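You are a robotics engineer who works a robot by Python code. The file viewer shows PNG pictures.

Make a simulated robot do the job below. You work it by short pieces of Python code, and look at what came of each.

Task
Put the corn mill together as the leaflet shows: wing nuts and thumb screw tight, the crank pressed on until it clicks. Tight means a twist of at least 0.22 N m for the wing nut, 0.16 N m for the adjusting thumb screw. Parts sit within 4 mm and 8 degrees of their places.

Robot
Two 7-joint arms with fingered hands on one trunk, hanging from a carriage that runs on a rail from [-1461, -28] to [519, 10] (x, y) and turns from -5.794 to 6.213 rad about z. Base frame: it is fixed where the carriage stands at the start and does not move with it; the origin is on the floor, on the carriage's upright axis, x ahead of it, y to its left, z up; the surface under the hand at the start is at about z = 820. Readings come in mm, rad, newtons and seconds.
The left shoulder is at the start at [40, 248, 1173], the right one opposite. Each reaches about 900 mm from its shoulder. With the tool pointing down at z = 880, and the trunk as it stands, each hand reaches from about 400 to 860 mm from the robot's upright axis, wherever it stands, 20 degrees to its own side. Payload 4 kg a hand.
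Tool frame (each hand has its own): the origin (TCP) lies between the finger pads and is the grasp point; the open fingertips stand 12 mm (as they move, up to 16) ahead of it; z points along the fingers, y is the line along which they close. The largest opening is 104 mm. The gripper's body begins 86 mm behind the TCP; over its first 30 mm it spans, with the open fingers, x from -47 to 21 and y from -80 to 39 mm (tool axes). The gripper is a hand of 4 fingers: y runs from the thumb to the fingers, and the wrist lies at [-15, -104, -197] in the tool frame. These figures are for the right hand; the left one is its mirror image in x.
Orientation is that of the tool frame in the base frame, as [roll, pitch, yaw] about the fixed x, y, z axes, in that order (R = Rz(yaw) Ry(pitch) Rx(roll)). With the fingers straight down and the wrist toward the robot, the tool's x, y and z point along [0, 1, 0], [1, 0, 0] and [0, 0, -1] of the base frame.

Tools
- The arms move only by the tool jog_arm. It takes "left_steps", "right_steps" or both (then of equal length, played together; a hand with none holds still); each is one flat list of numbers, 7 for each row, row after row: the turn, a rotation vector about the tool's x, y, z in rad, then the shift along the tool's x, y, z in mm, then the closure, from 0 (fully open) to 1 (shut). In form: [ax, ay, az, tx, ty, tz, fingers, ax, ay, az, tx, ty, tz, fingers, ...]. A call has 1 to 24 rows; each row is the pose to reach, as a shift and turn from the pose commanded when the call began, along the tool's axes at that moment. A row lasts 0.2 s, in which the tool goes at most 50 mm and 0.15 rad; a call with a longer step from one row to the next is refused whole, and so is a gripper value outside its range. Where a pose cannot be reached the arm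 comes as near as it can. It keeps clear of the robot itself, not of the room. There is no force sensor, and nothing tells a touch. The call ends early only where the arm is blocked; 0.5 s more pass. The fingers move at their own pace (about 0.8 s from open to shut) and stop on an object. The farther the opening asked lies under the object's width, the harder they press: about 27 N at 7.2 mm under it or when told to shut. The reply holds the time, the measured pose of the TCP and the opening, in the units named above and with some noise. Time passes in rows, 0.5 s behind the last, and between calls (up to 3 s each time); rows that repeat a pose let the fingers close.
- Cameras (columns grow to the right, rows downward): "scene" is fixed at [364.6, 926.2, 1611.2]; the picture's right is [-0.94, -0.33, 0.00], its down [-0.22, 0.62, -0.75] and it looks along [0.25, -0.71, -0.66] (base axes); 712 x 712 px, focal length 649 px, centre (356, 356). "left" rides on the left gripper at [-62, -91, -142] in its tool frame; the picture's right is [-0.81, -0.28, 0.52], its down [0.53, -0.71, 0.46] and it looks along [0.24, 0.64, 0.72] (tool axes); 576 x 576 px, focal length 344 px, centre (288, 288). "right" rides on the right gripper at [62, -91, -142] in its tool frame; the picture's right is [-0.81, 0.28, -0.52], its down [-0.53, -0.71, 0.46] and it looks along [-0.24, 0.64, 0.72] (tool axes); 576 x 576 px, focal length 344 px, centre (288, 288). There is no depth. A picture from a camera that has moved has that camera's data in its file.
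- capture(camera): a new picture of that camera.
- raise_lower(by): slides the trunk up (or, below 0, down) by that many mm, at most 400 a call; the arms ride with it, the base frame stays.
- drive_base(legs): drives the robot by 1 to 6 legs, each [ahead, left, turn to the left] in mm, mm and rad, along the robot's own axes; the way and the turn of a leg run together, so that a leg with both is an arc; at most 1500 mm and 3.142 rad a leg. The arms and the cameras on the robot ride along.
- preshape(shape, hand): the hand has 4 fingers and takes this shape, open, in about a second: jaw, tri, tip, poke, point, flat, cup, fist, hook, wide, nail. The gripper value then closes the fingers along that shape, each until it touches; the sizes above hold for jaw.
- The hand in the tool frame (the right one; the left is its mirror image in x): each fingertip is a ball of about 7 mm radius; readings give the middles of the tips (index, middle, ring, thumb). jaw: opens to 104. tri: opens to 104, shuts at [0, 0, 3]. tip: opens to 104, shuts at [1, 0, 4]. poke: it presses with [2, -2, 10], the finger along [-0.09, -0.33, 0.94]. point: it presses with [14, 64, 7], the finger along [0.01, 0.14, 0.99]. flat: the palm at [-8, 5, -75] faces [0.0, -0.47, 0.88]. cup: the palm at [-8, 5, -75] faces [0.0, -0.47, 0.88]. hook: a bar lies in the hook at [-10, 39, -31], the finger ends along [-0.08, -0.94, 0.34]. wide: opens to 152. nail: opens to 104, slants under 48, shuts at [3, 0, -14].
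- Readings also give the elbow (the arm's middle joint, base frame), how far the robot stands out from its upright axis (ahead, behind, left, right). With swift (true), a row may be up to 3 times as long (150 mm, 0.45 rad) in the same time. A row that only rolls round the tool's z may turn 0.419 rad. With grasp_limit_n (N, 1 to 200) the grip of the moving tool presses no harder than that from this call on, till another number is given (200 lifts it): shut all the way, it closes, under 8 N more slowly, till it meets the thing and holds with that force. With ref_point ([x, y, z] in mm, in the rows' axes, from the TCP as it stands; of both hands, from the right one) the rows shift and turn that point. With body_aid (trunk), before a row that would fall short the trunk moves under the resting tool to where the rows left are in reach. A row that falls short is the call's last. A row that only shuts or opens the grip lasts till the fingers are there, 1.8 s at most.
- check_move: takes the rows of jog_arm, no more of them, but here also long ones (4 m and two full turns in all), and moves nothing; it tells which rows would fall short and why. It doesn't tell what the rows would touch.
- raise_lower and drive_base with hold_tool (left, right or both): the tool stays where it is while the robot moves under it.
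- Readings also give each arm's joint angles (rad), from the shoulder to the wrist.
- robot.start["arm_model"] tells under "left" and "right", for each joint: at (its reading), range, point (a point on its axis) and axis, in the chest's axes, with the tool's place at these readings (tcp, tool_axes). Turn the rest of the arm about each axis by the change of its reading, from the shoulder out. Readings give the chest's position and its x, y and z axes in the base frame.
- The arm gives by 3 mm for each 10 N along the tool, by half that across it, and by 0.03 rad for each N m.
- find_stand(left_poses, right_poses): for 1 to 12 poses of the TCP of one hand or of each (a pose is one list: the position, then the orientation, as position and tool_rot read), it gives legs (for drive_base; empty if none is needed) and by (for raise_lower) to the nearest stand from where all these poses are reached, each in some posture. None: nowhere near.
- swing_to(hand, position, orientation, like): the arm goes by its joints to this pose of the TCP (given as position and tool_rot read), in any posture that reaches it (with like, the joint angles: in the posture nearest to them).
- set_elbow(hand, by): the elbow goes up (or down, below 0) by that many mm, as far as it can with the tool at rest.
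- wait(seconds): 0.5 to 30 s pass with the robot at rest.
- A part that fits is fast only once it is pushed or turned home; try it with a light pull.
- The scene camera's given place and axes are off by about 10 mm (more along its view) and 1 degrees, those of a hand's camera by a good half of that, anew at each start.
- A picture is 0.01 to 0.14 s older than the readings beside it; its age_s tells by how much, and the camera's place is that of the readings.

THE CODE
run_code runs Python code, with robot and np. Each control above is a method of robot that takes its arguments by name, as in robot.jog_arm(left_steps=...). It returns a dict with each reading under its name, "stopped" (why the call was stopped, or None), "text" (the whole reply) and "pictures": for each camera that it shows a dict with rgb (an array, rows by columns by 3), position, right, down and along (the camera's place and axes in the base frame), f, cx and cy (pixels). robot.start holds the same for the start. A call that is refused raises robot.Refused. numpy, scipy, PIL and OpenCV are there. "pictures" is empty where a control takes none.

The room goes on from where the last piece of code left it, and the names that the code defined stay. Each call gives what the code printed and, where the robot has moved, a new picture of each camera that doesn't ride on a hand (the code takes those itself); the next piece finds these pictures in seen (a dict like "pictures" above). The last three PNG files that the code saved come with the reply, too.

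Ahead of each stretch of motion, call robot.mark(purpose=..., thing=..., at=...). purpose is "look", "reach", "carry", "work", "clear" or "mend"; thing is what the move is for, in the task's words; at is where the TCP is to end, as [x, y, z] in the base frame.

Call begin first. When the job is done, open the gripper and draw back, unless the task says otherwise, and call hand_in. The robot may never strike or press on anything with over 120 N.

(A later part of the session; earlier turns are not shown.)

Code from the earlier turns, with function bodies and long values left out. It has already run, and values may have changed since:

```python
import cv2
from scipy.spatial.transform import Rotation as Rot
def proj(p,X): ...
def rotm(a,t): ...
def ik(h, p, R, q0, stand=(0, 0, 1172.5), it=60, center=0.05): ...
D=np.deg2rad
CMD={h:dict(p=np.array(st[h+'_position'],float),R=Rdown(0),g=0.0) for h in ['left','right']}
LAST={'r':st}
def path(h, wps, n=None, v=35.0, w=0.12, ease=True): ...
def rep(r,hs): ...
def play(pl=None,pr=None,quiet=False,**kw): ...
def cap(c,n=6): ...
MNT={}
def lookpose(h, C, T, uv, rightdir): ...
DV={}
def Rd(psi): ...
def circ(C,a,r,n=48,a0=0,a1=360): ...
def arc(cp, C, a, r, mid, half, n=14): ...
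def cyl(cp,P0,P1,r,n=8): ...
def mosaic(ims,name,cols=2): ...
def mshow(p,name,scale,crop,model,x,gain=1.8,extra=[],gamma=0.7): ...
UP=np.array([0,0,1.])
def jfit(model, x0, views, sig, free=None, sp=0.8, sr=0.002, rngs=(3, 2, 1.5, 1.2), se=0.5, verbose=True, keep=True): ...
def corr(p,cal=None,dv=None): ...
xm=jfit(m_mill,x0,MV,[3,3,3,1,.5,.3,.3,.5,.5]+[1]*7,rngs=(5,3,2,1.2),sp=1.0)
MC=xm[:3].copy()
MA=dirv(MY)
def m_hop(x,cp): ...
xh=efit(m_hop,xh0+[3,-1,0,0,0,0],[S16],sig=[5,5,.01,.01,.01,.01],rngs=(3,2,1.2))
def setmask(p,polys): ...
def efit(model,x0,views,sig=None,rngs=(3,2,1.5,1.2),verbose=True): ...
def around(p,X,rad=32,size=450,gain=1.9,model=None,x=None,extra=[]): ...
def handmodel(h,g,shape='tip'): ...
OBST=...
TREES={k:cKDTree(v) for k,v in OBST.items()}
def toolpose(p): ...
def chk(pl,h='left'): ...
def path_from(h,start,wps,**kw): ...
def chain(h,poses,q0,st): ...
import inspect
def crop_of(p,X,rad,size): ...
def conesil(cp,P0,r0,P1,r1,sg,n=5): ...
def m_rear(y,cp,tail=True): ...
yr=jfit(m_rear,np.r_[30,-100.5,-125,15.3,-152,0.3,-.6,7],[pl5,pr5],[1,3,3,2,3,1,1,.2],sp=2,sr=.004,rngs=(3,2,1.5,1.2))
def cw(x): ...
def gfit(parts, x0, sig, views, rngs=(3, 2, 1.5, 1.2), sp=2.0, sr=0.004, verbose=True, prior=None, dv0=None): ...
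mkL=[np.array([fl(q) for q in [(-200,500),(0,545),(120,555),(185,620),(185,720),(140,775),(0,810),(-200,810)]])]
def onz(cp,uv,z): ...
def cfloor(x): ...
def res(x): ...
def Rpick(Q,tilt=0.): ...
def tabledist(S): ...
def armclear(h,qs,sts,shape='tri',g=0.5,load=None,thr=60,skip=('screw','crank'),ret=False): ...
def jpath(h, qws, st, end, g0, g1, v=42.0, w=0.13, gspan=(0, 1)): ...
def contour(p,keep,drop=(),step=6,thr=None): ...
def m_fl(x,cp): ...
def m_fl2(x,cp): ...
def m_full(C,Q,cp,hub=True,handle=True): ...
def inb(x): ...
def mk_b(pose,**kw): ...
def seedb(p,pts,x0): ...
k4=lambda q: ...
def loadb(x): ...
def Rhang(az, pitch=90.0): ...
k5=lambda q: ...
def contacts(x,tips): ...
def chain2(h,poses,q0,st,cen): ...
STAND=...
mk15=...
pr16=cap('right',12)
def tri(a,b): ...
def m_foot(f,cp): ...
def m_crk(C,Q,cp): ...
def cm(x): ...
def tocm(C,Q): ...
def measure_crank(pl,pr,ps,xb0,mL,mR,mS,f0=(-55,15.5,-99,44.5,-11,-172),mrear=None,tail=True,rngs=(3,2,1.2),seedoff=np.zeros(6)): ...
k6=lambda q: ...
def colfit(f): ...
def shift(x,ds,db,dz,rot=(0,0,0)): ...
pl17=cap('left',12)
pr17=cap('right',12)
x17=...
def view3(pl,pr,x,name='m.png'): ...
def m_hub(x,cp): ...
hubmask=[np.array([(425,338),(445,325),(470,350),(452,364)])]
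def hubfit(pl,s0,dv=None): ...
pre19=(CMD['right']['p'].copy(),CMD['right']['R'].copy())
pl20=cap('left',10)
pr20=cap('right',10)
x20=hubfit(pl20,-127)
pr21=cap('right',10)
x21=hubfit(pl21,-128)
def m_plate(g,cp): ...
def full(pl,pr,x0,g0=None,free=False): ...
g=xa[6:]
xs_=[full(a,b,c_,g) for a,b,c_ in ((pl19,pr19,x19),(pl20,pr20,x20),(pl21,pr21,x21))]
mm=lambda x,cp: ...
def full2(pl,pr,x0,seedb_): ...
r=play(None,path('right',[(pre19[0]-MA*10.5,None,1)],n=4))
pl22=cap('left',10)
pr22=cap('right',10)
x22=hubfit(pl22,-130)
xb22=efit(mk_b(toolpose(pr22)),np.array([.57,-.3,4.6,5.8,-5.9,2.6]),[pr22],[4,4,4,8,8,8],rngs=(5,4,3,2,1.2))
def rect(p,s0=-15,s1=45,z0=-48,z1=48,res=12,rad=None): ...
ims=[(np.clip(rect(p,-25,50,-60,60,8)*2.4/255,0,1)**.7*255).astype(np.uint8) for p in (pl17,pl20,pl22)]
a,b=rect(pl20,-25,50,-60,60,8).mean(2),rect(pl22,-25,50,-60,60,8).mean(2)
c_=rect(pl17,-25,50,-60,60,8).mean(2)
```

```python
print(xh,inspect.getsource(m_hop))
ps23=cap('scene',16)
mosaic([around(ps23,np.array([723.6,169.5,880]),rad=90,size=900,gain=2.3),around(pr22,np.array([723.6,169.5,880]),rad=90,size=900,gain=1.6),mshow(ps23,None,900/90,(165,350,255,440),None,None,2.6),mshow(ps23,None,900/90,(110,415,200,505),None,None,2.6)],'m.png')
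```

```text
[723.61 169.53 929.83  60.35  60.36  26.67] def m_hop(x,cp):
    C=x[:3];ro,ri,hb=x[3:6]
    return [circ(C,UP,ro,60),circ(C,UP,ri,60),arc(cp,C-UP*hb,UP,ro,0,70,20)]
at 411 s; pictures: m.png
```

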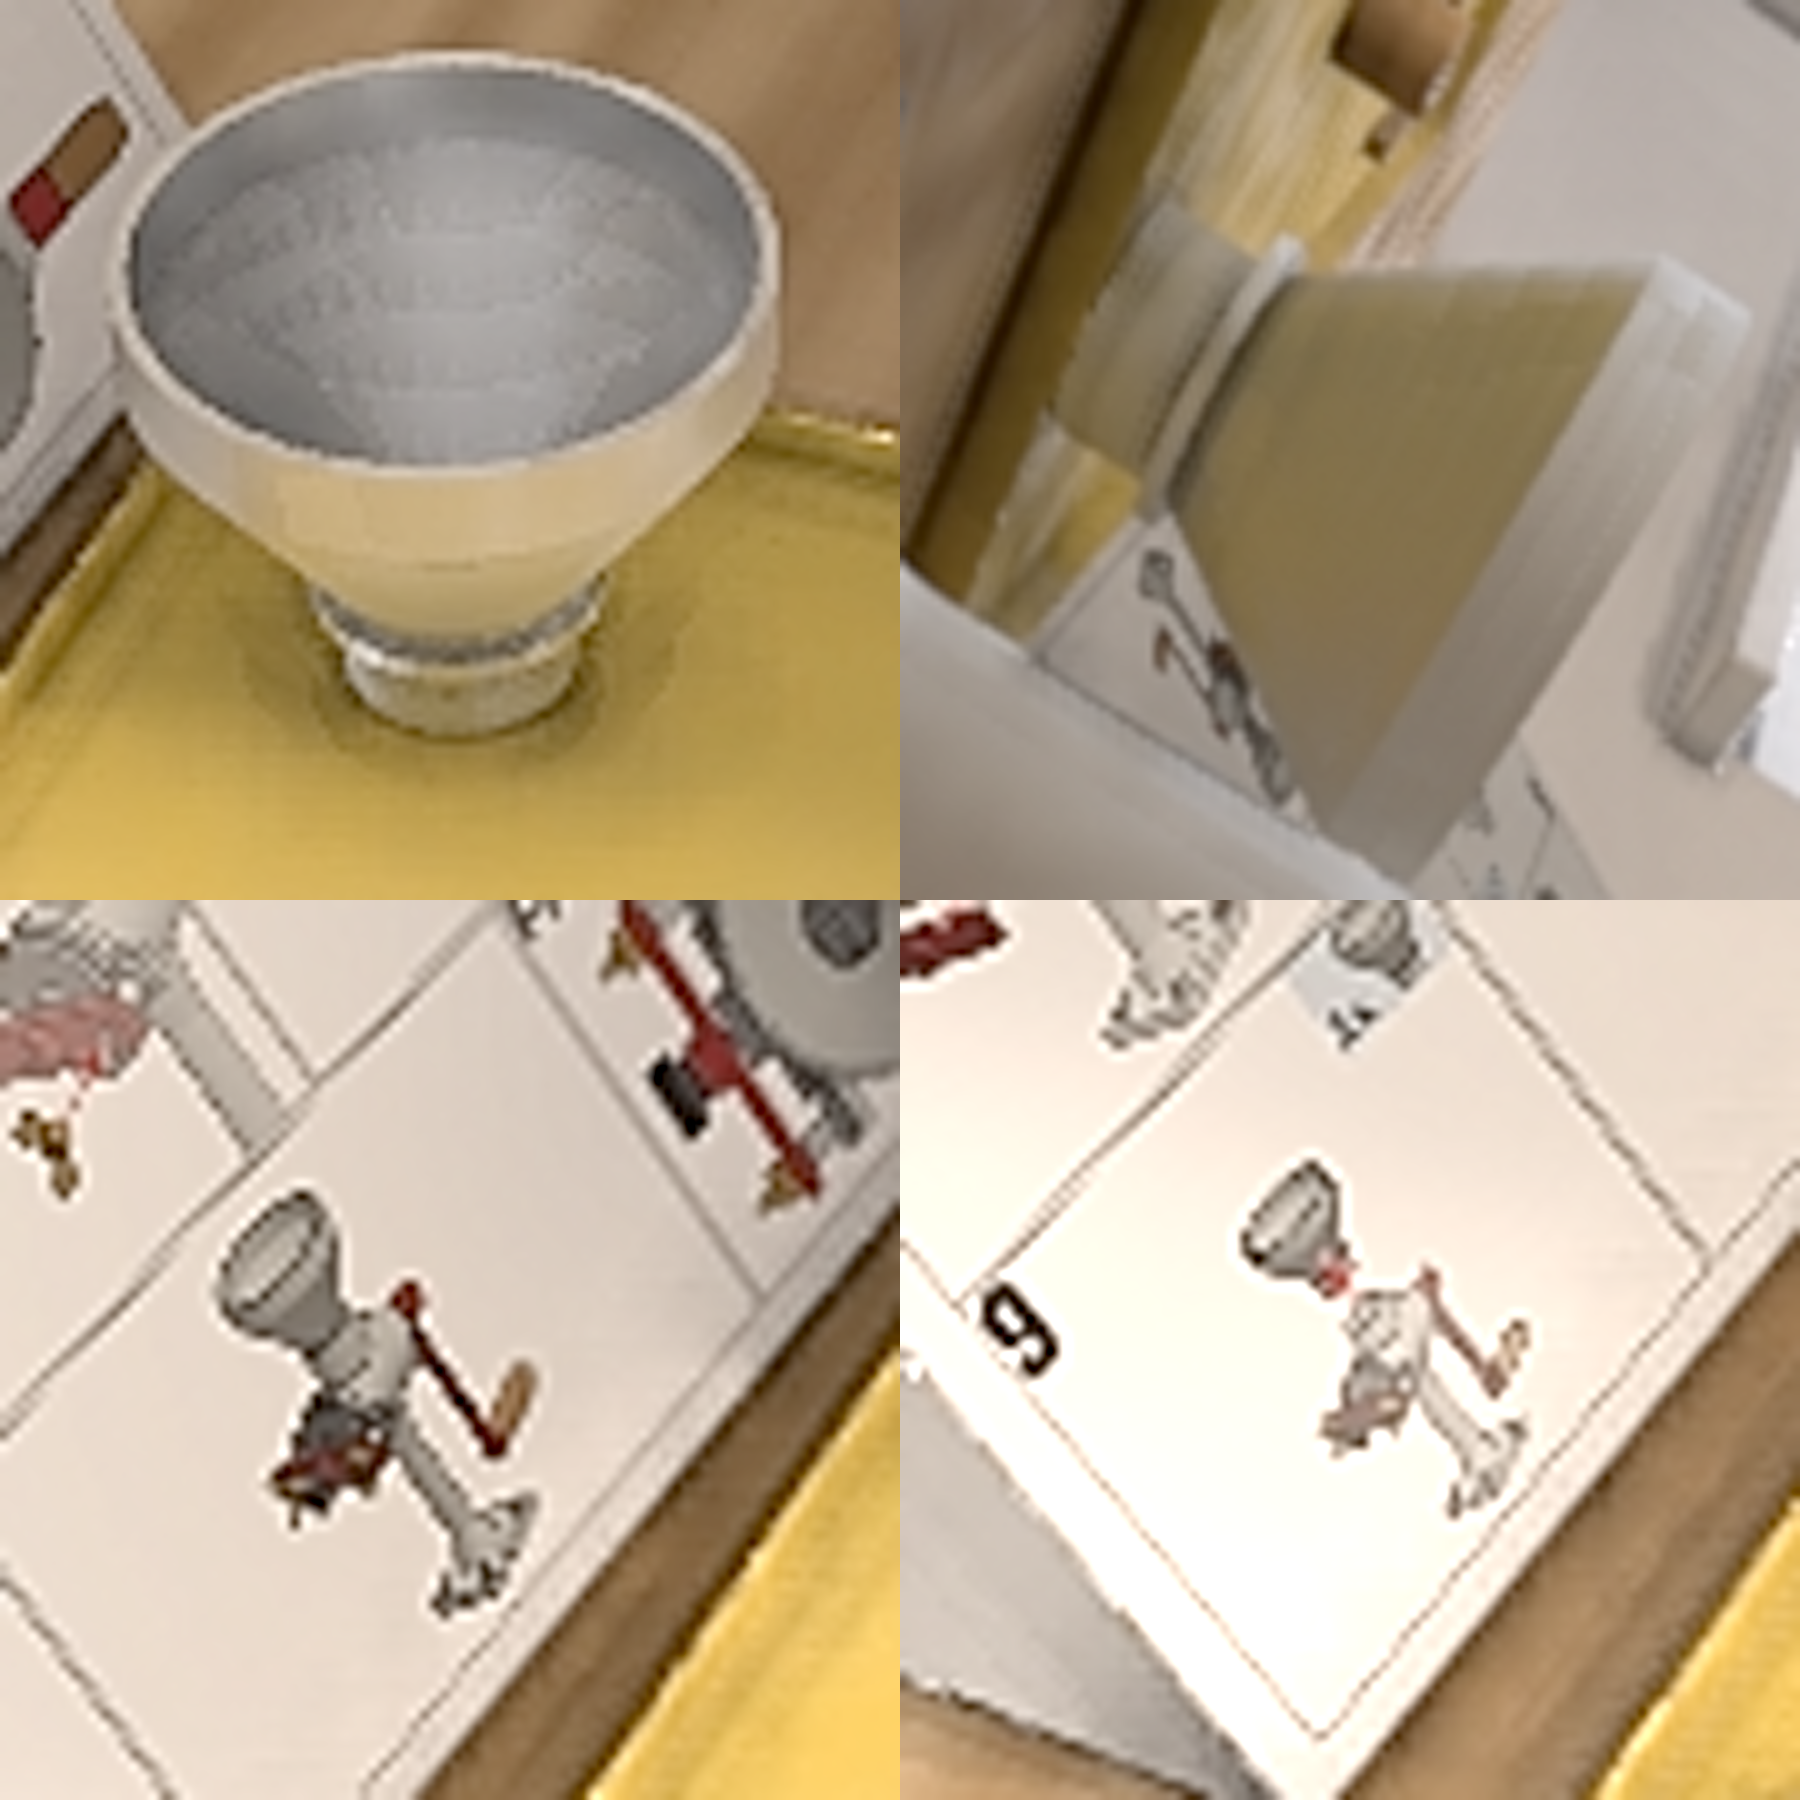

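```python
def m_hopG(T,a,d,cp,low=True):
    # T: centre of the rim's top; a: up the axis
    ro,ri,hb,rc,zc0,zc1,rs,H,rn=d;w=(cp['position']-T)@a;out=[]
    if w>15: out+=[circ(T,a,ri,50),arc(cp,T,a,ro,180,90,30)]
    else: out+=[arc(cp,T,a,ro,0,80,30)]
    out+=cyl(cp,T-a*3,T-a*(hb-3),ro,5)+[arc(cp,T-a*hb,a,ro,0,80,24)]
    for sg in(-1,1): out+=conesil(cp,T-a*hb,ro,T-a*zc1,rn,sg,10)
    if low:
        out+=[arc(cp,T-a*zc0,a,rc,0,75,14),arc(cp,T-a*zc1,a,rc,0,75,14)]
        out+=cyl(cp,T-a*(zc0+(3 if w<15 else 12)),T-a*(H-3),rs,6)+[arc(cp,T-a*H,a,rs-.5,0,70,14)]
    return out
def m_h0(x,cp): return m_hopG(np.array(x[:3]),UP,x[3:12],cp)
for p in (ps23,pr22,pr16): setmask(p,[])
fa=crop_of(pr22,np.array([723.6,169.5,880]),90,900)
setmask(pr22,[np.array([fa(q) for q in [(0,550),(520,890),(520,1000),(0,1000)]])])
DV[id(pr22)]=DV[id(pr21)].copy()
x0=np.r_[723.6,169.5,930,63.5,60.3,20,29.5,83,79,23.5,105.5,26]
xH=jfit(m_h0,x0,[ps23,pr22],[2,2,2,2,1,3,2,3,3,1.5,1.5,2],sp=1.5,sr=.003,rngs=(3,2,1.5,1.2))
mosaic([around(ps23,np.array([723.6,169.5,880]),rad=90,size=900,gain=2.3,model=m_h0,x=xH),around(pr22,np.array([723.6,169.5,880]),rad=90,size=900,gain=1.6,model=m_h0,x=xH)],'m.png')
```

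```text
dv right [ 3.3  -0.13 -2.98] [-0.34 -1.59 -0.11]
fit [723.78 169.13 929.49  64.08  60.38  20.08  30.13  83.04  78.5   23.45
 105.1   24.53] 
 sd [0.42 0.87 0.81 0.14 0.16 0.18 0.29 0.28 0.28 0.15 0.28 0.33]
at 411 s; pictures: m.png
```

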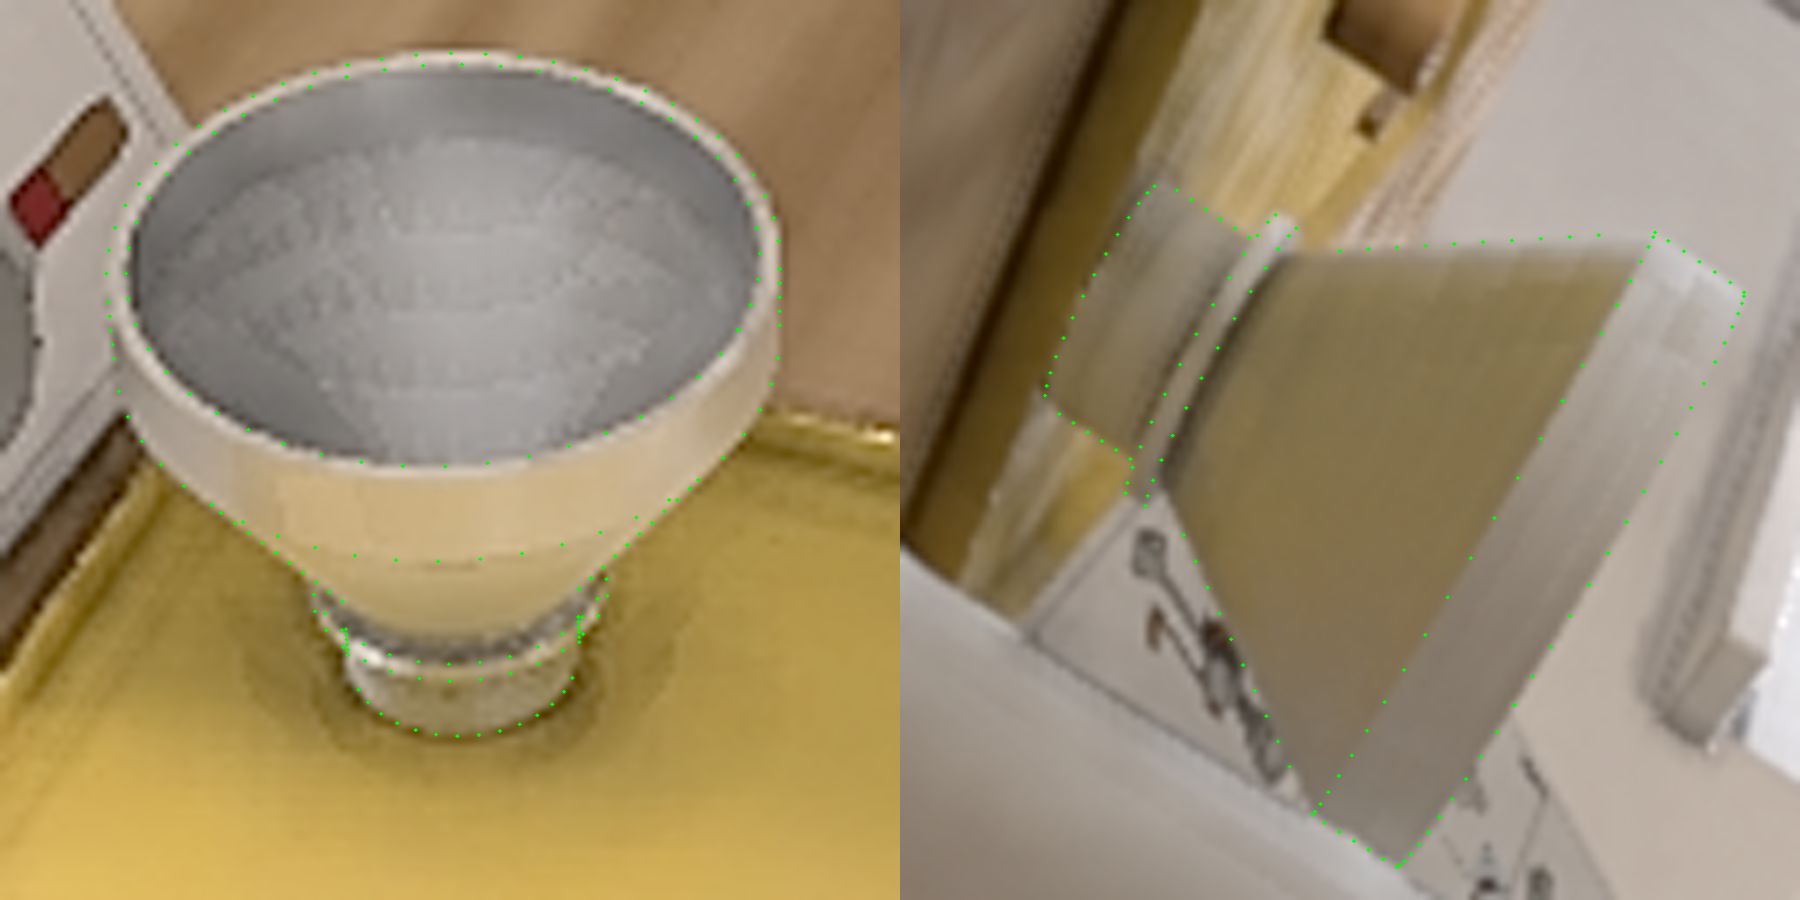

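```python
DH=xH[3:12].copy();TH=xH[:3].copy();SOCK=MC-MA*xm[11]+[0,0,xm[12]];print(SOCK)
def surf_hop(T):
    pts=[]
    for dz,r_ in [(0,64),(10,64),(20,64),(35,54),(50,44),(65,34),(80,30),(92,23.5),(105,23.5)]: pts.append(circ(T-UP*dz,UP,r_,48)[0])
    return np.concatenate(pts)
from scipy.spatial import cKDTree
Cc,Qc=cm(np.r_[-128.2,0,-1,0,.7,0]);u,v,n=Qc.T
OBST['crank']=np.concatenate([circ(Cc+n*t,n,14,16)[0] for t in (0,10,20,29)]+[Cc+v*t+u*a+n*b for t in np.linspace(14,141,30)[:,None,None].reshape(-1,1,1) for a in(-8,8) for b in(0,7)]+[circ(Cc+v*141+n*t,n,14,16)[0] for t in np.linspace(0,88,12)]).reshape(-1,3)
TREES['crank']=cKDTree(OBST['crank']);TREES['hopfin']=cKDTree(surf_hop(SOCK+UP*83));TREES['hophov']=cKDTree(surf_hop(SOCK+UP*125))
qr=np.array(LAST['r']['right_joint angles']);ql=np.array(LAST['r']['left_joint angles']);R0=CMD['right']['R']
res_=[]
for C in [(x_,y_,z_) for x_ in (400,440,480) for y_ in (-220,-270,-320) for z_ in (1075,1100,1130)]:
    for uv in ((150,200),(200,150),(120,300),(200,250)):
        for ang in (-40,-20,0,20,40):
            a=SOCK+UP*12-np.array(C);a/=np.linalg.norm(a)
            p,R=lookpose('right',np.array(C,float),SOCK+UP*12,uv,rotm(a,D(ang))@UP)
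            o=ik('right',p,R,qr,STAND,it=25)
            if o[1]>1 or o[2]<.3: continue
            cl_=armclear('right',[o[0]],[STAND],'tri',.6,skip=('screw',),ret=True)
            if cl_<55: continue
            res_.append((Rot.from_matrix(R@R0.T).magnitude()*300+np.linalg.norm(p-CMD['right']['p'])+1.5*np.linalg.norm(SOCK-C),C,uv,ang,p.round(),round(cl_),o[0].round(2),R))
res_.sort(key=lambda t:t[0])
for t in res_[:8]: print(round(t[0]),t[1:7],round(np.rad2deg(Rot.from_matrix(t[7]@R0.T).magnitude())))
```

```text
[ 644.09 -106.41 1067.23]
936 ((440, -320, 1075), (120, 300), 20, array([ 587., -243., 1144.]), 56, array([ 0.03,  1.73, -0.74,  2.18, -1.99, -0.91,  2.55])) 53
955 ((480, -320, 1130), (200, 150), 40, array([ 642., -271., 1070.]), 60, array([-0.47,  1.47,  0.14,  2.09, -1.39,  0.17,  2.41])) 74
981 ((440, -320, 1075), (200, 150), 40, array([ 613., -282., 1044.]), 55, array([-0.25,  1.74, -0.46,  2.14, -1.55, -0.5 ,  2.67])) 76
995 ((440, -320, 1100), (200, 150), 40, array([ 611., -284., 1057.]), 64, array([-0.16,  1.82, -0.5 ,  2.19, -1.43, -0.42,  2.62])) 76
at 411 s; pictures: none, as the robot has not moved
```

```python
res_=[];rg_=np.random.default_rng(1);MR=MNT['right']
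HM=np.concatenate(list(handmodel('right',.6,'tri').values()))
for k in range(6000):
    p=CMD['right']['p']+np.array([rg_.uniform(-200,-60),rg_.uniform(-120,40),rg_.uniform(0,190)]);R=Rot.from_rotvec(rg_.normal(0,.3,3)).as_matrix()@R0
    Cc_=p+R@MR[0];B=R@MR[1];ok=True
    for T in (SOCK+UP*45,SOCK-UP*25):
        d=B.T@(T-Cc_);uv=288+344*d[:2]/d[2]
        if d[2]<0 or uv.min()<55 or uv.max()>520 or not(uv[0]<215 or uv[1]<125 or uv[0]+uv[1]<450): ok=False
    if not ok: continue
    X=p+HM[:,:3]@R.T;cl_=min((TREES[t].query(X)[0]-HM[:,3]).min() for t in ('mill','crank','hopfin','hophov'))
    if cl_<50: continue
    res_.append((Rot.from_matrix(R@R0.T).magnitude()*300+np.linalg.norm(p-CMD['right']['p'])+1.5*np.linalg.norm(SOCK-Cc_),Cc_.round(),uv.round(),p,round(cl_),R))
res_.sort(key=lambda t:t[0]);print(len(res_))
for t in res_[:8]:
    o=ik('right',t[3],t[5],qr,STAND,it=25);print(round(t[0]),t[1],t[2],t[3].round(),t[4],np.rad2deg(Rot.from_matrix(t[5]@R0.T).as_rotvec()).round(),o[0],round(o[1],1),round(o[2],2))
```

```text
423
764 [ 455. -315. 1006.] [143. 228.] [ 553. -213. 1117.] 51 [ 12. -22.   4.] [-0.41  1.49 -0.44  2.21 -2.12 -0.9   1.38] 0.0 0.3
775 [ 460. -307. 1010.] [139. 156.] [ 580. -244. 1128.] 53 [ 23. -17.  -7.] [-0.52  1.42 -0.28  2.21 -1.94 -0.92  1.44] 0.0 0.3
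775 [ 388. -227. 1019.] [121. 273.] [ 521. -161. 1121.] 50 [ 13. -16. -12.] [-0.68  0.85 -0.19  2.46 -2.01 -0.4   0.93] 0.0 0.06
776 [ 486. -346. 1008.] [143. 284.] [ 555. -211. 1104.] 59 [  9. -18.  20.] [ 0.05  1.54 -0.81  2.08 -2.5  -0.91  1.82] 0.0 0.37
779 [ 462. -298.  996.] [ 99. 384.] [ 529. -167. 1100.] 64 [ 19. -11.  25.] [ 0.17  1.47 -0.95  2.12 -2.56 -0.9   1.99] 0.0 0.3
788 [ 546. -332. 1001.] [145. 360.] [ 556. -166. 1069.] 55 [ -5. -28.  38.] [ 0.86  1.4  -1.55  1.92 -2.84 -0.9   1.9 ] 38.2 0.02
792 [ 415. -312. 1045.] [104. 343.] [ 505. -176. 1120.] 83 [  5. -11.  15.] [-0.33  1.82 -0.56  2.39 -2.05 -0.84  1.44] 0.0 0.12
793 [ 491. -360. 1033.] [136. 275.] [ 558. -217. 1120.] 59 [  6. -16.  22.] [ 0.06  1.63 -0.79  2.1  -2.51 -0.88  1.9 ] 0.0 0.35
at 411 s; pictures: none, as the robot has not moved
```

```python
pOb,ROb=res_[3][3]+[0,-12,0],res_[3][5]
pN=pre19[0]-MA*4.;Rn_=pre19[1]
rel=[(pN+MA*-3,Rn_,1.),(pN,Rn_,1.)]+[(pN,Rn_,.64)]
out=path_from('right',rel[-1],[(pN-Rn_[:,2]*55-MA*2,Rn_,.62),(pN+[-88,-25,75],Rot.from_rotvec(Rot.from_matrix(ROb@Rn_.T).as_rotvec()*.4).as_matrix()@Rn_,.62),(pOb,ROb,.62)],v=24,w=.08)
q2=chain('right',out,qr,STAND);armclear('right',q2,[STAND]*len(q2),'tri',.62,thr=70,skip=('screw','hopfin','hophov'));print(len(out))
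RHp=Rd(-20);print(RHp)
pHv=TH+UP*55-RHp[:,0]*5
lh=path('left',[((625,40,1105),Rot.from_rotvec(Rot.from_matrix(RHp@CMD['left']['R'].T).as_rotvec()*.6).as_matrix()@CMD['left']['R'],.2),(pHv,RHp,0.)],v=32,w=.1)
q3=chain('left',lh,ql,STAND);armclear('left',q3,[STAND]*len(q3),'tri',0.,thr=80,skip=('screw','hopfin','hophov'));print(len(lh))
chk(rel+out,'right');chk(lh+path_from('left',lh[-1],[(pHv-UP*62,RHp,0),(pHv+UP*200,RHp,0),(SOCK+UP*120,Rd(-35),0),(SOCK+UP*70,Rd(-35),0)],n=8),'left')
```

```text
err 0.0 margin 0.37 q [ 0.28  1.57 -1.06  2.06 -2.49 -0.95  1.83] elbow [ 210. -563. 1298.] min|q6| 0.34
   {('crank', 'fingers'): (17, 0), ('mill', 'fingers'): (20, 0), ('crank', 'thumb'): (20, 0), ('mill', 'thumb'): (52, 0), ('table', 'cam'): (55, 0), ('mill', 'palm'): (60, 0)} of 11
11
[[ 0.34  0.94  0.  ]
 [ 0.94 -0.34  0.  ]
 [ 0.    0.   -1.  ]]
   err 0.0 margin 0.37 q [ 1.18  0.63 -1.39  1.52  0.93 -0.92  0.56] elbow [ 361.  441. 1217.] min|q6| 0.92
   {('hopper', 'fingers'): (44, 11), ('hopper', 'thumb'): (46, 11), ('nut2', 'thumb'): (69, 2), ('mill', 'fingers'): (69, 2), ('nut1', 'fingers'): (74, 6), ('mill', 'thumb'): (75, 1)} of 12
12
    every row is in reach
    every row is in reach
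at 411 s; pictures: scene
```

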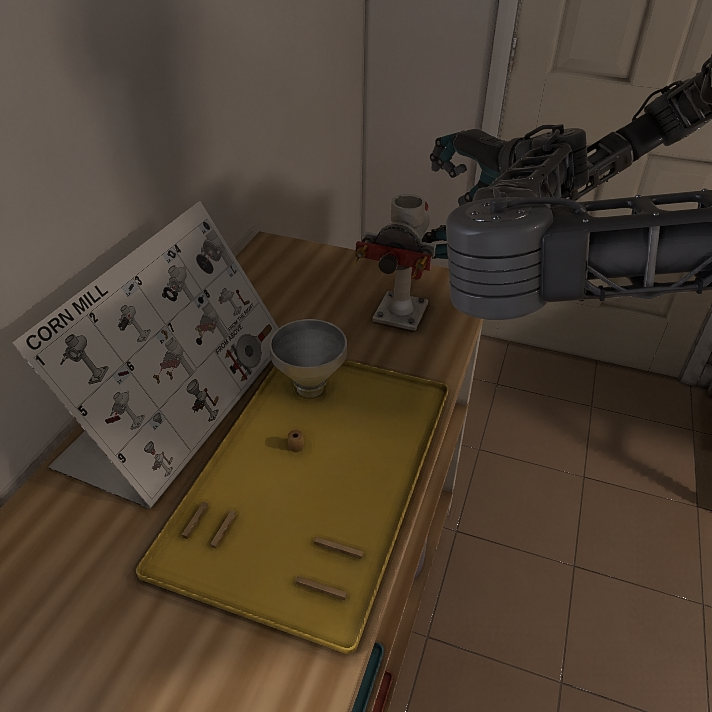

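```python
robot.mark(purpose='clear',thing='crank',at=[float(v) for v in pOb])
r=play(None,rel+out[:4]);print(r['right_fingertips'])
cap('left',2);cap('right',2);pl24=cap('left',10);pr24=cap('right',6)
x24=hubfit(pl24,-128)
if not r['stopped'] and abs(x24[0]+128)<1.5:
    robot.mark(purpose='reach',thing='hopper',at=[float(v) for v in pHv-UP*60])
    r=play(lh,[out[3]]*0+out[4:])
    if not r['stopped']:
        r=robot.preshape(shape='wide',hand='left');LAST['r']=r;CMD['left']['g']=0.;rep(r,['left']);print(r['left_fingertips'])
cap('left',2);cap('right',2);pl25=cap('left',8);pr25=cap('right',8);ps25=cap('scene',8)
mosaic([mshow(pl24,None,900/260,(316,266,576,526),m_hub,x24,1.8),mshow(pr24,None,900/576,(0,0,576,576),None,None,1.5),mshow(pl25,None,900/576,(0,0,576,576),m_h0,xH,1.5),mshow(pr25,None,900/576,(0,0,576,576),m_rear,yr,1.5)],'m.png')
```

```text
right t 413.4 pos [ 573.9 -205.7  957.8] d [ 2.3  -2.62 -0.43] drot(deg) [0.03 0.16 0.15] gap 37.5 q [-0.27  1.2  -0.57  2.01 -2.37 -0.43  1.59]
[[8.6, 25.7, 3.8], [-9.6, 27.0, 3.9], [-25.4, -6.7, -55.2], [-1.6, -27.4, 2.5]]
  dv left [-2.43  3.09 -0.99] [ 1.03 -0.58 -0.79]
fit [-127.97    0.08   -0.97   -1.94    0.92   -2.12] 
 sd [0.27 0.34 0.3  0.81 1.9  0.9 ] cost 48
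left t 416.3 pos [724.2 164.9 987.5] d [2.13 0.46 3.01] drot(deg) [-0.11 -0.3   0.42] gap 97.1 q [ 1.49  0.63 -1.81  1.54  1.06 -0.74  0.75]
right t 416.3 pos [ 557.1 -222.8 1102.9] d [ 2.16  0.69 -1.59] drot(deg) [-0.03  0.16  0.01] gap 37.5 q [-0.28  1.58 -0.5   2.07 -2.48 -0.95  1.82]
left t 417.3 pos [724.1 164.6 987.7] d [2.03 0.16 3.21] drot(deg) [-0.11 -0.3   0.42] gap 151.5 q [ 1.49  0.63 -1.81  1.54  1.06 -0.74  0.75]
[[-5.9, 81.9, -13.8], [11.0, 82.7, -12.3], [28.1, 74.9, -11.6], [1.4, -83.1, -13.6]]
at 417 s; pictures: scene, m.png
```

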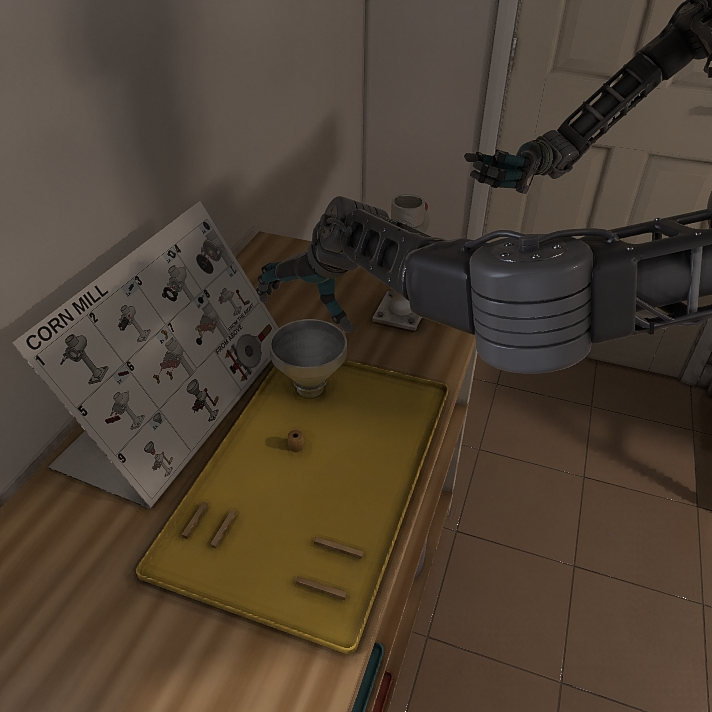

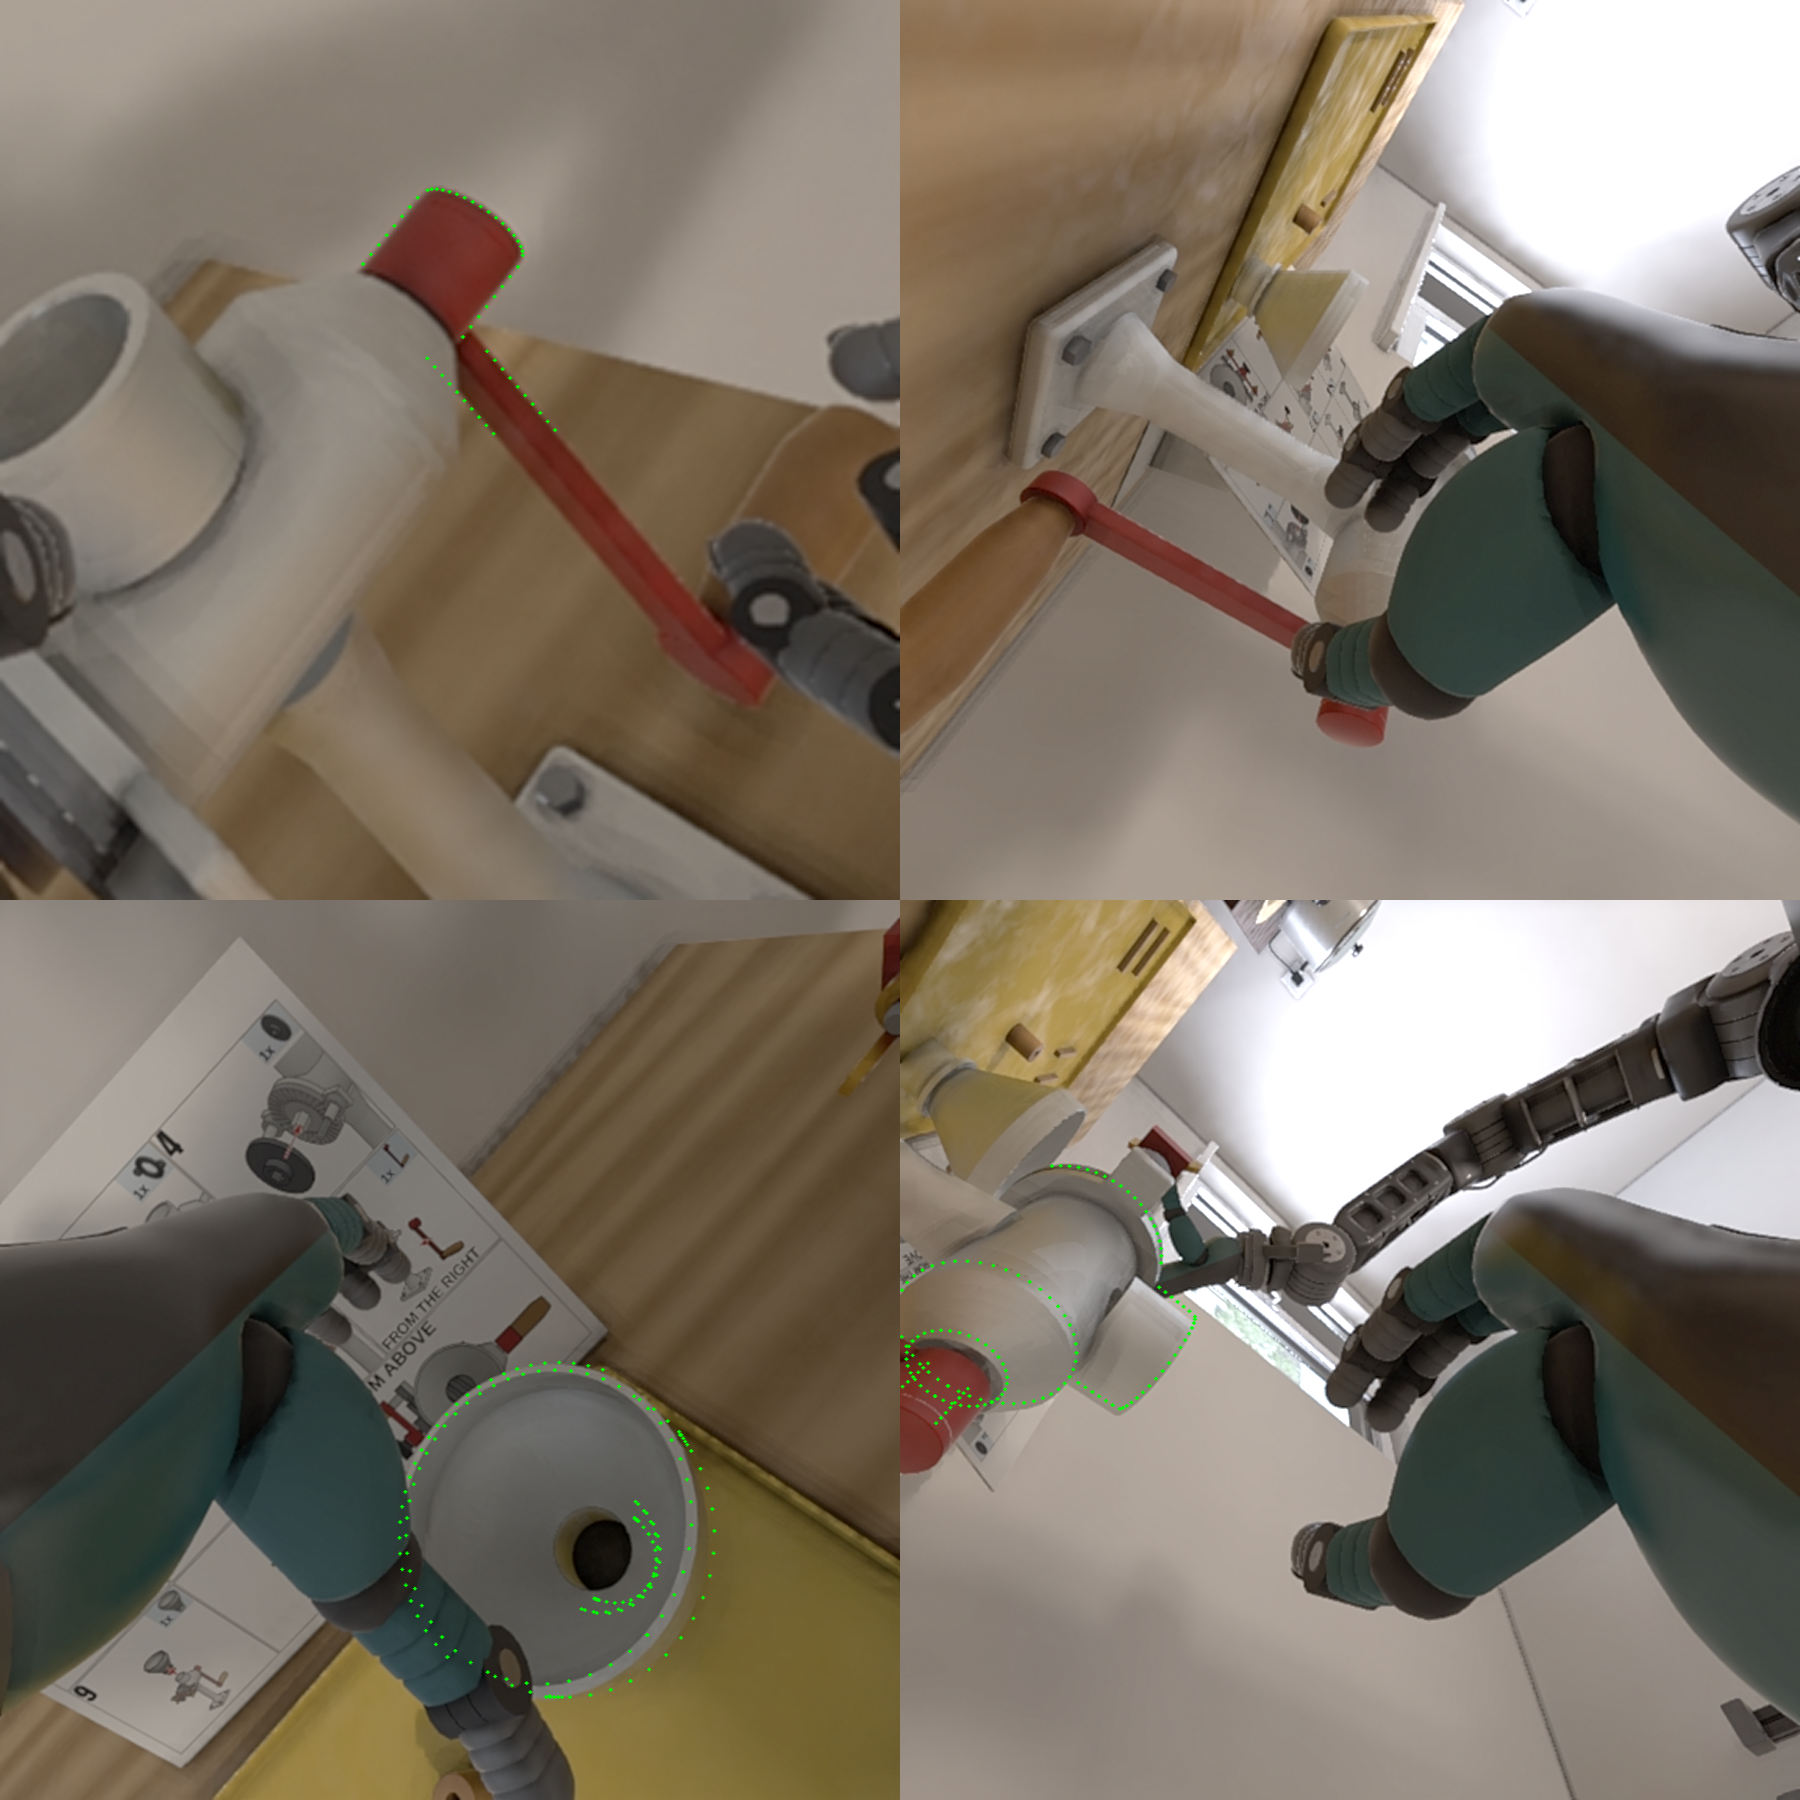

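```python
def m_rim(T,a,cp):
    return [circ(T,a,DH[1],70),circ(T,a,DH[0],70),arc(cp,T-a*DH[2],a,DH[1],180,60,20)]
tpl=toolpose(pl25)
hm25=[np.array([(0,340),(300,280),(420,360),(400,500),(425,650),(530,730),(540,790),(590,900),(0,900)])*576/900]
setmask(pl25,hm25)
xr=efit(lambda x,cp:m_rim(np.array(x),UP,cp),TH+[0,0,0],[pl25],[4,4,3],rngs=(5,3,2,1.2))
print('in tool',tpl[1].T@(xr-tpl[0]),tpl[0])
mshow(pl25,'m.png',900/300,(210,250,510,550),lambda x,cp:m_rim(np.array(x),UP,cp),xr,1.8)
```

```text
fit [724.38 171.03 930.48] 
 sd [0.05 0.05 0.13]
in tool [ 5.93 -0.24 56.8 ] [722.3  165.42 987.28]
at 417 s; pictures: m.png
```

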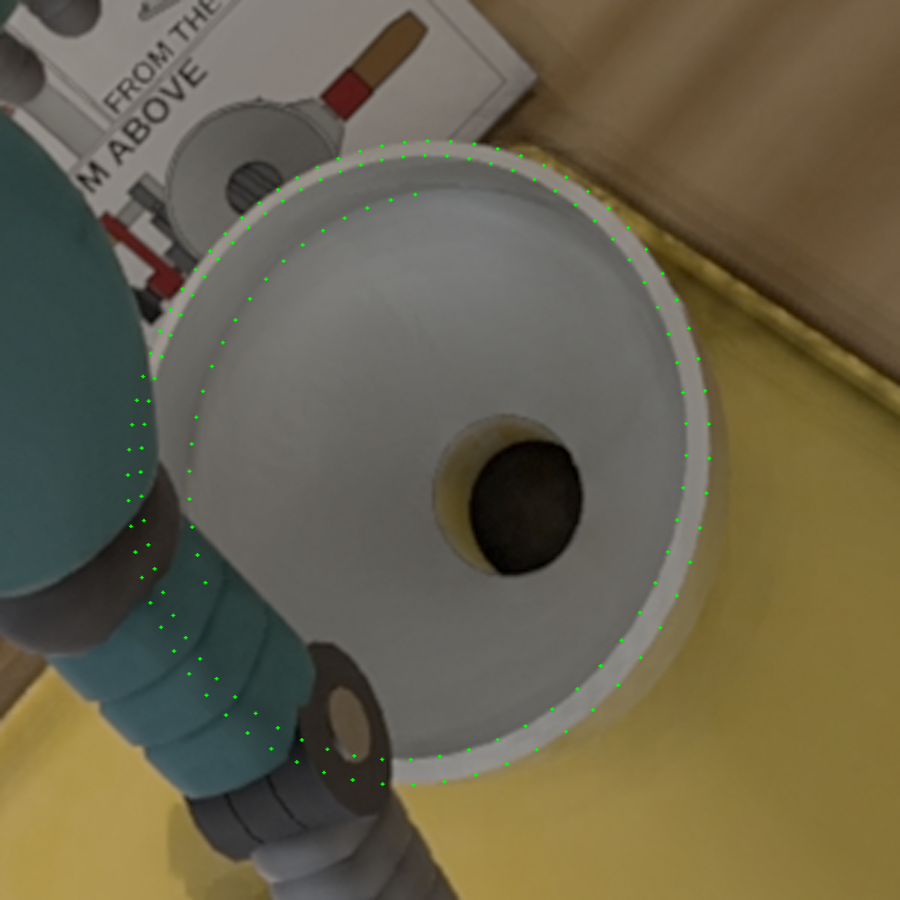

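```python
c=CMD['left'];pg=c['p']+c['R']@np.array([.5,.8,74.5])
robot.mark(purpose='reach',thing='hopper',at=[float(v) for v in pg])
r=play(path('left',[(pg,None,0.)],n=7))
if not r['stopped']:
    r=play([(pg,c['R'],.1)]+[(pg,c['R'],1.)]*4,grasp_limit_n=15);print(r['left_fingertips'])
cap('left',2);pl26=cap('left',8);ps26=cap('scene',8);pr26=cap('right',6)
mosaic([mshow(pl26,None,900/576,(0,0,576,576),lambda x,cp:m_rim(np.array(x),UP,cp),xr,1.5),around(ps26,TH,rad=130,size=900,gain=2.4,model=m_h0,x=xH)],'m.png')
```

```text
left t 419.1 pos [724.  163.7 910.5] d [ 1.01 -0.93  0.51] drot(deg) [-0.11 -0.3   0.42] gap 151.8 q [ 1.35  0.56 -1.84  1.41  0.95 -0.63  0.79]
left t 421.6 pos [723.7 163.5 912.8] d [ 0.71 -1.13  2.81] drot(deg) [-0.26 -0.55  0.42] gap 126.7 q [ 1.35  0.57 -1.83  1.41  0.94 -0.62  0.79]
[[-5.6, 69.9, -4.6], [11.7, 68.9, -2.5], [28.2, 66.9, -3.7], [-1.0, -69.2, -4.1]]
at 422 s; pictures: scene, m.png
```

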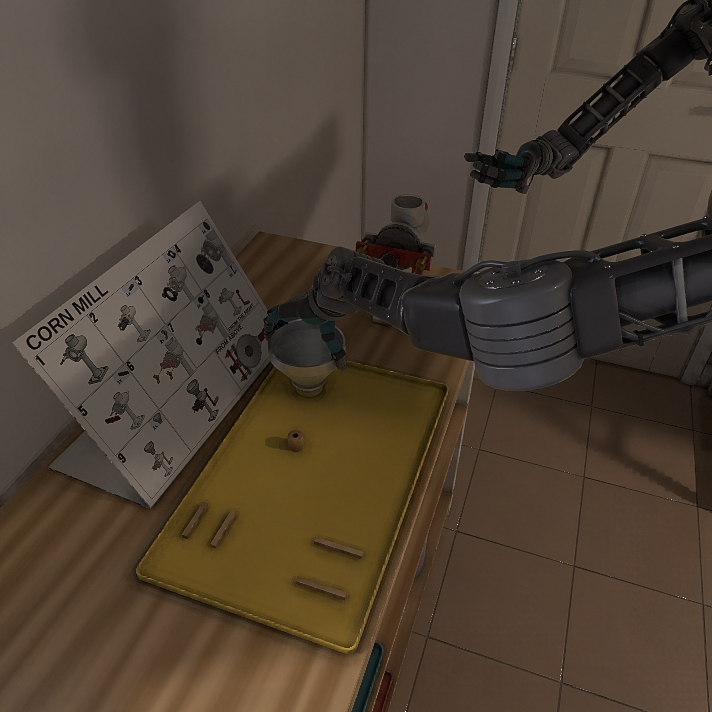

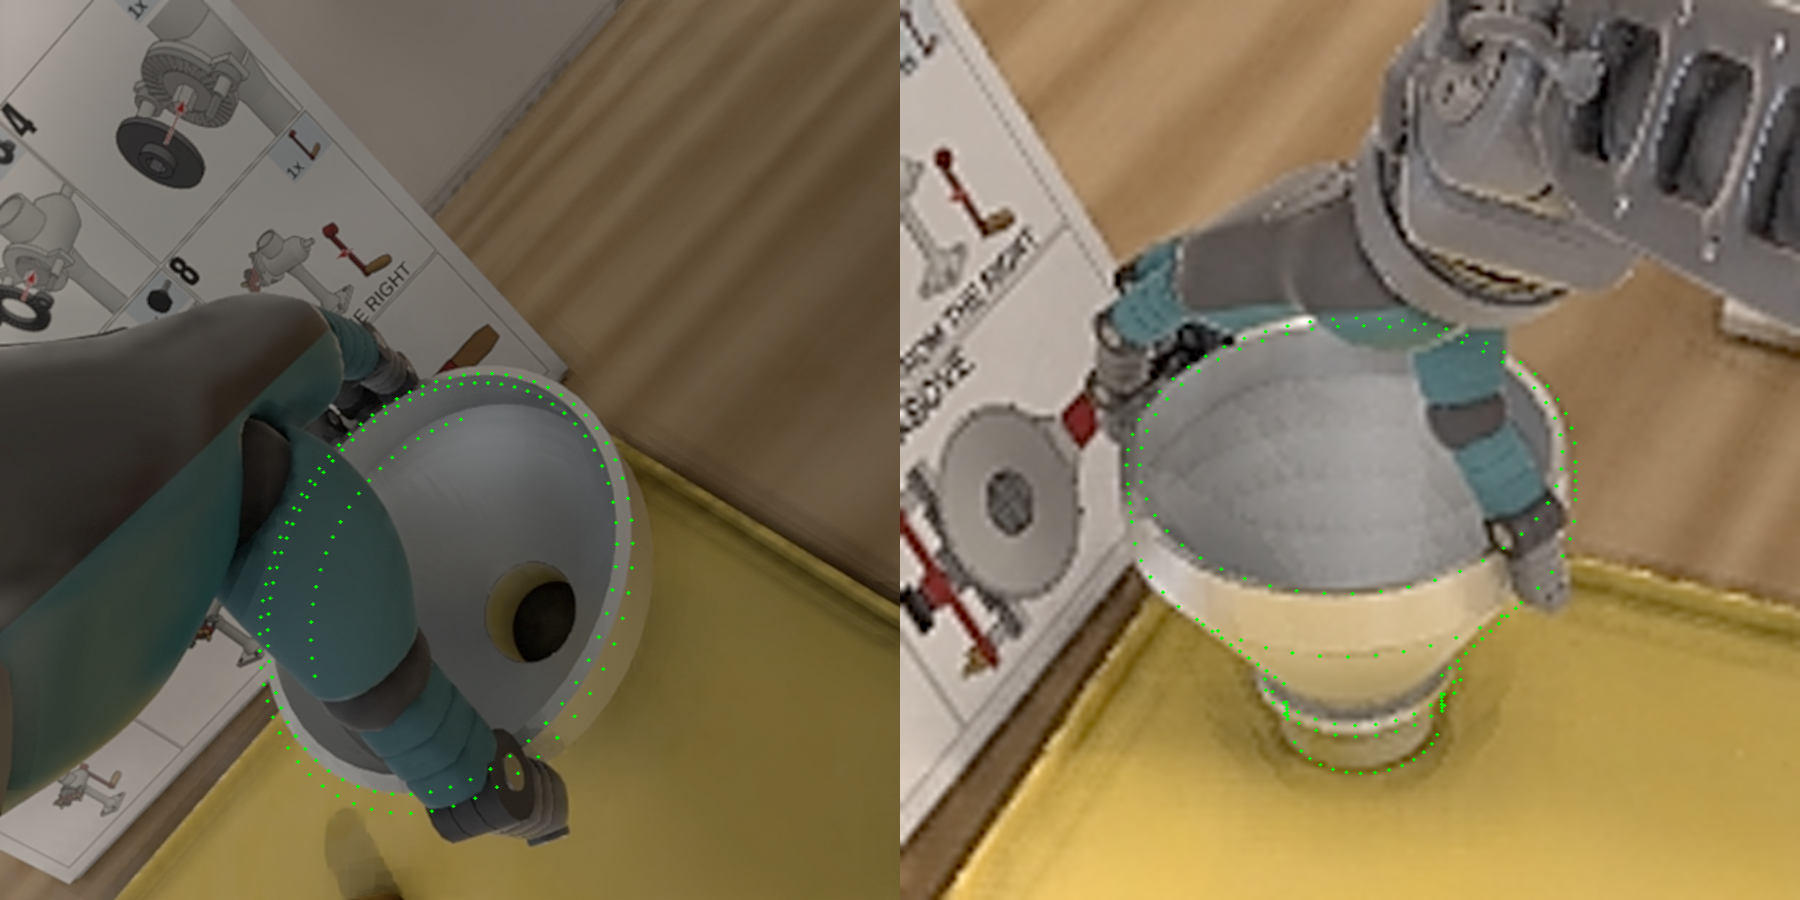

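```python
def hin(x): return np.array(x[:3]),Rot.from_rotvec(D(np.r_[x[3],x[4],0])).as_matrix()@np.array([0,0,-1.])
RTH=[19.8,79.]
def mk_h(pose):
    def m(x,cp):
        T,a=hin(x);T=pose[0]+pose[1]@T;a=pose[1]@a
        return m_rim(T,a,cp)+[arc(cp,T-a*DH[2],a,DH[0],0,45,14),circ(T-a*x[6],a,x[5],30)]
    return m
hmk=[np.array([(0,340),(300,280),(425,385),(345,440),(400,520),(425,640),(495,725),(560,760),(575,850),(440,850),(400,790),(310,700),(240,650),(0,900)])*576/900]
def hopin(p,x0,rngs=(5,3,2,1.2),fix=True):
    setmask(p,hmk);tp=toolpose(p);return efit(mk_h(tp),x0,[p],[4,4,4,4,4]+([.01,.01] if fix else [2,3]),rngs=rngs),tp
xi0,tp26=hopin(pl26,[5,1.5,-17,0,0,20,80],fix=False)
c=CMD['left'];robot.mark(purpose='carry',thing='hopper',at=[float(v) for v in SOCK+UP*66])
r=play(path('left',[(c['p']+[0,0,35],None,1.)],n=5));print(r['left_fingertips'])
cap('left',2);pl27=cap('left',8);ps27=cap('scene',6)
xi1,tp27=hopin(pl27,xi0)
mosaic([mshow(p,None,900/340,(130,220,470,560),mk_h(tp),x,1.8) for p,tp,x in ((pl26,tp26,xi0),(pl27,tp27,xi1))],'m.png')
```

```text
fit [  5.8    1.37 -17.96   0.74   0.24  20.33  79.06] 
 sd [0.04 0.04 0.07 0.08 0.07 0.06 0.31]
left t 423.0 pos [723.8 165.1 945.7] d [0.81 0.47 0.71] drot(deg) [-0.12 -0.17  0.47] gap 124.4 q [ 1.4   0.6  -1.81  1.48  0.99 -0.69  0.76]
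[[-6.1, 70.5, -4.2], [11.7, 68.9, -2.5], [28.1, 65.9, -3.8], [-1.0, -68.1, -4.0]]
fit [  5.15   0.91 -17.09   1.19   1.29  20.33  79.06] 
 sd [0.03 0.04 0.07 0.05 0.06 0.01 0.01]
at 423 s; pictures: scene, m.png
```

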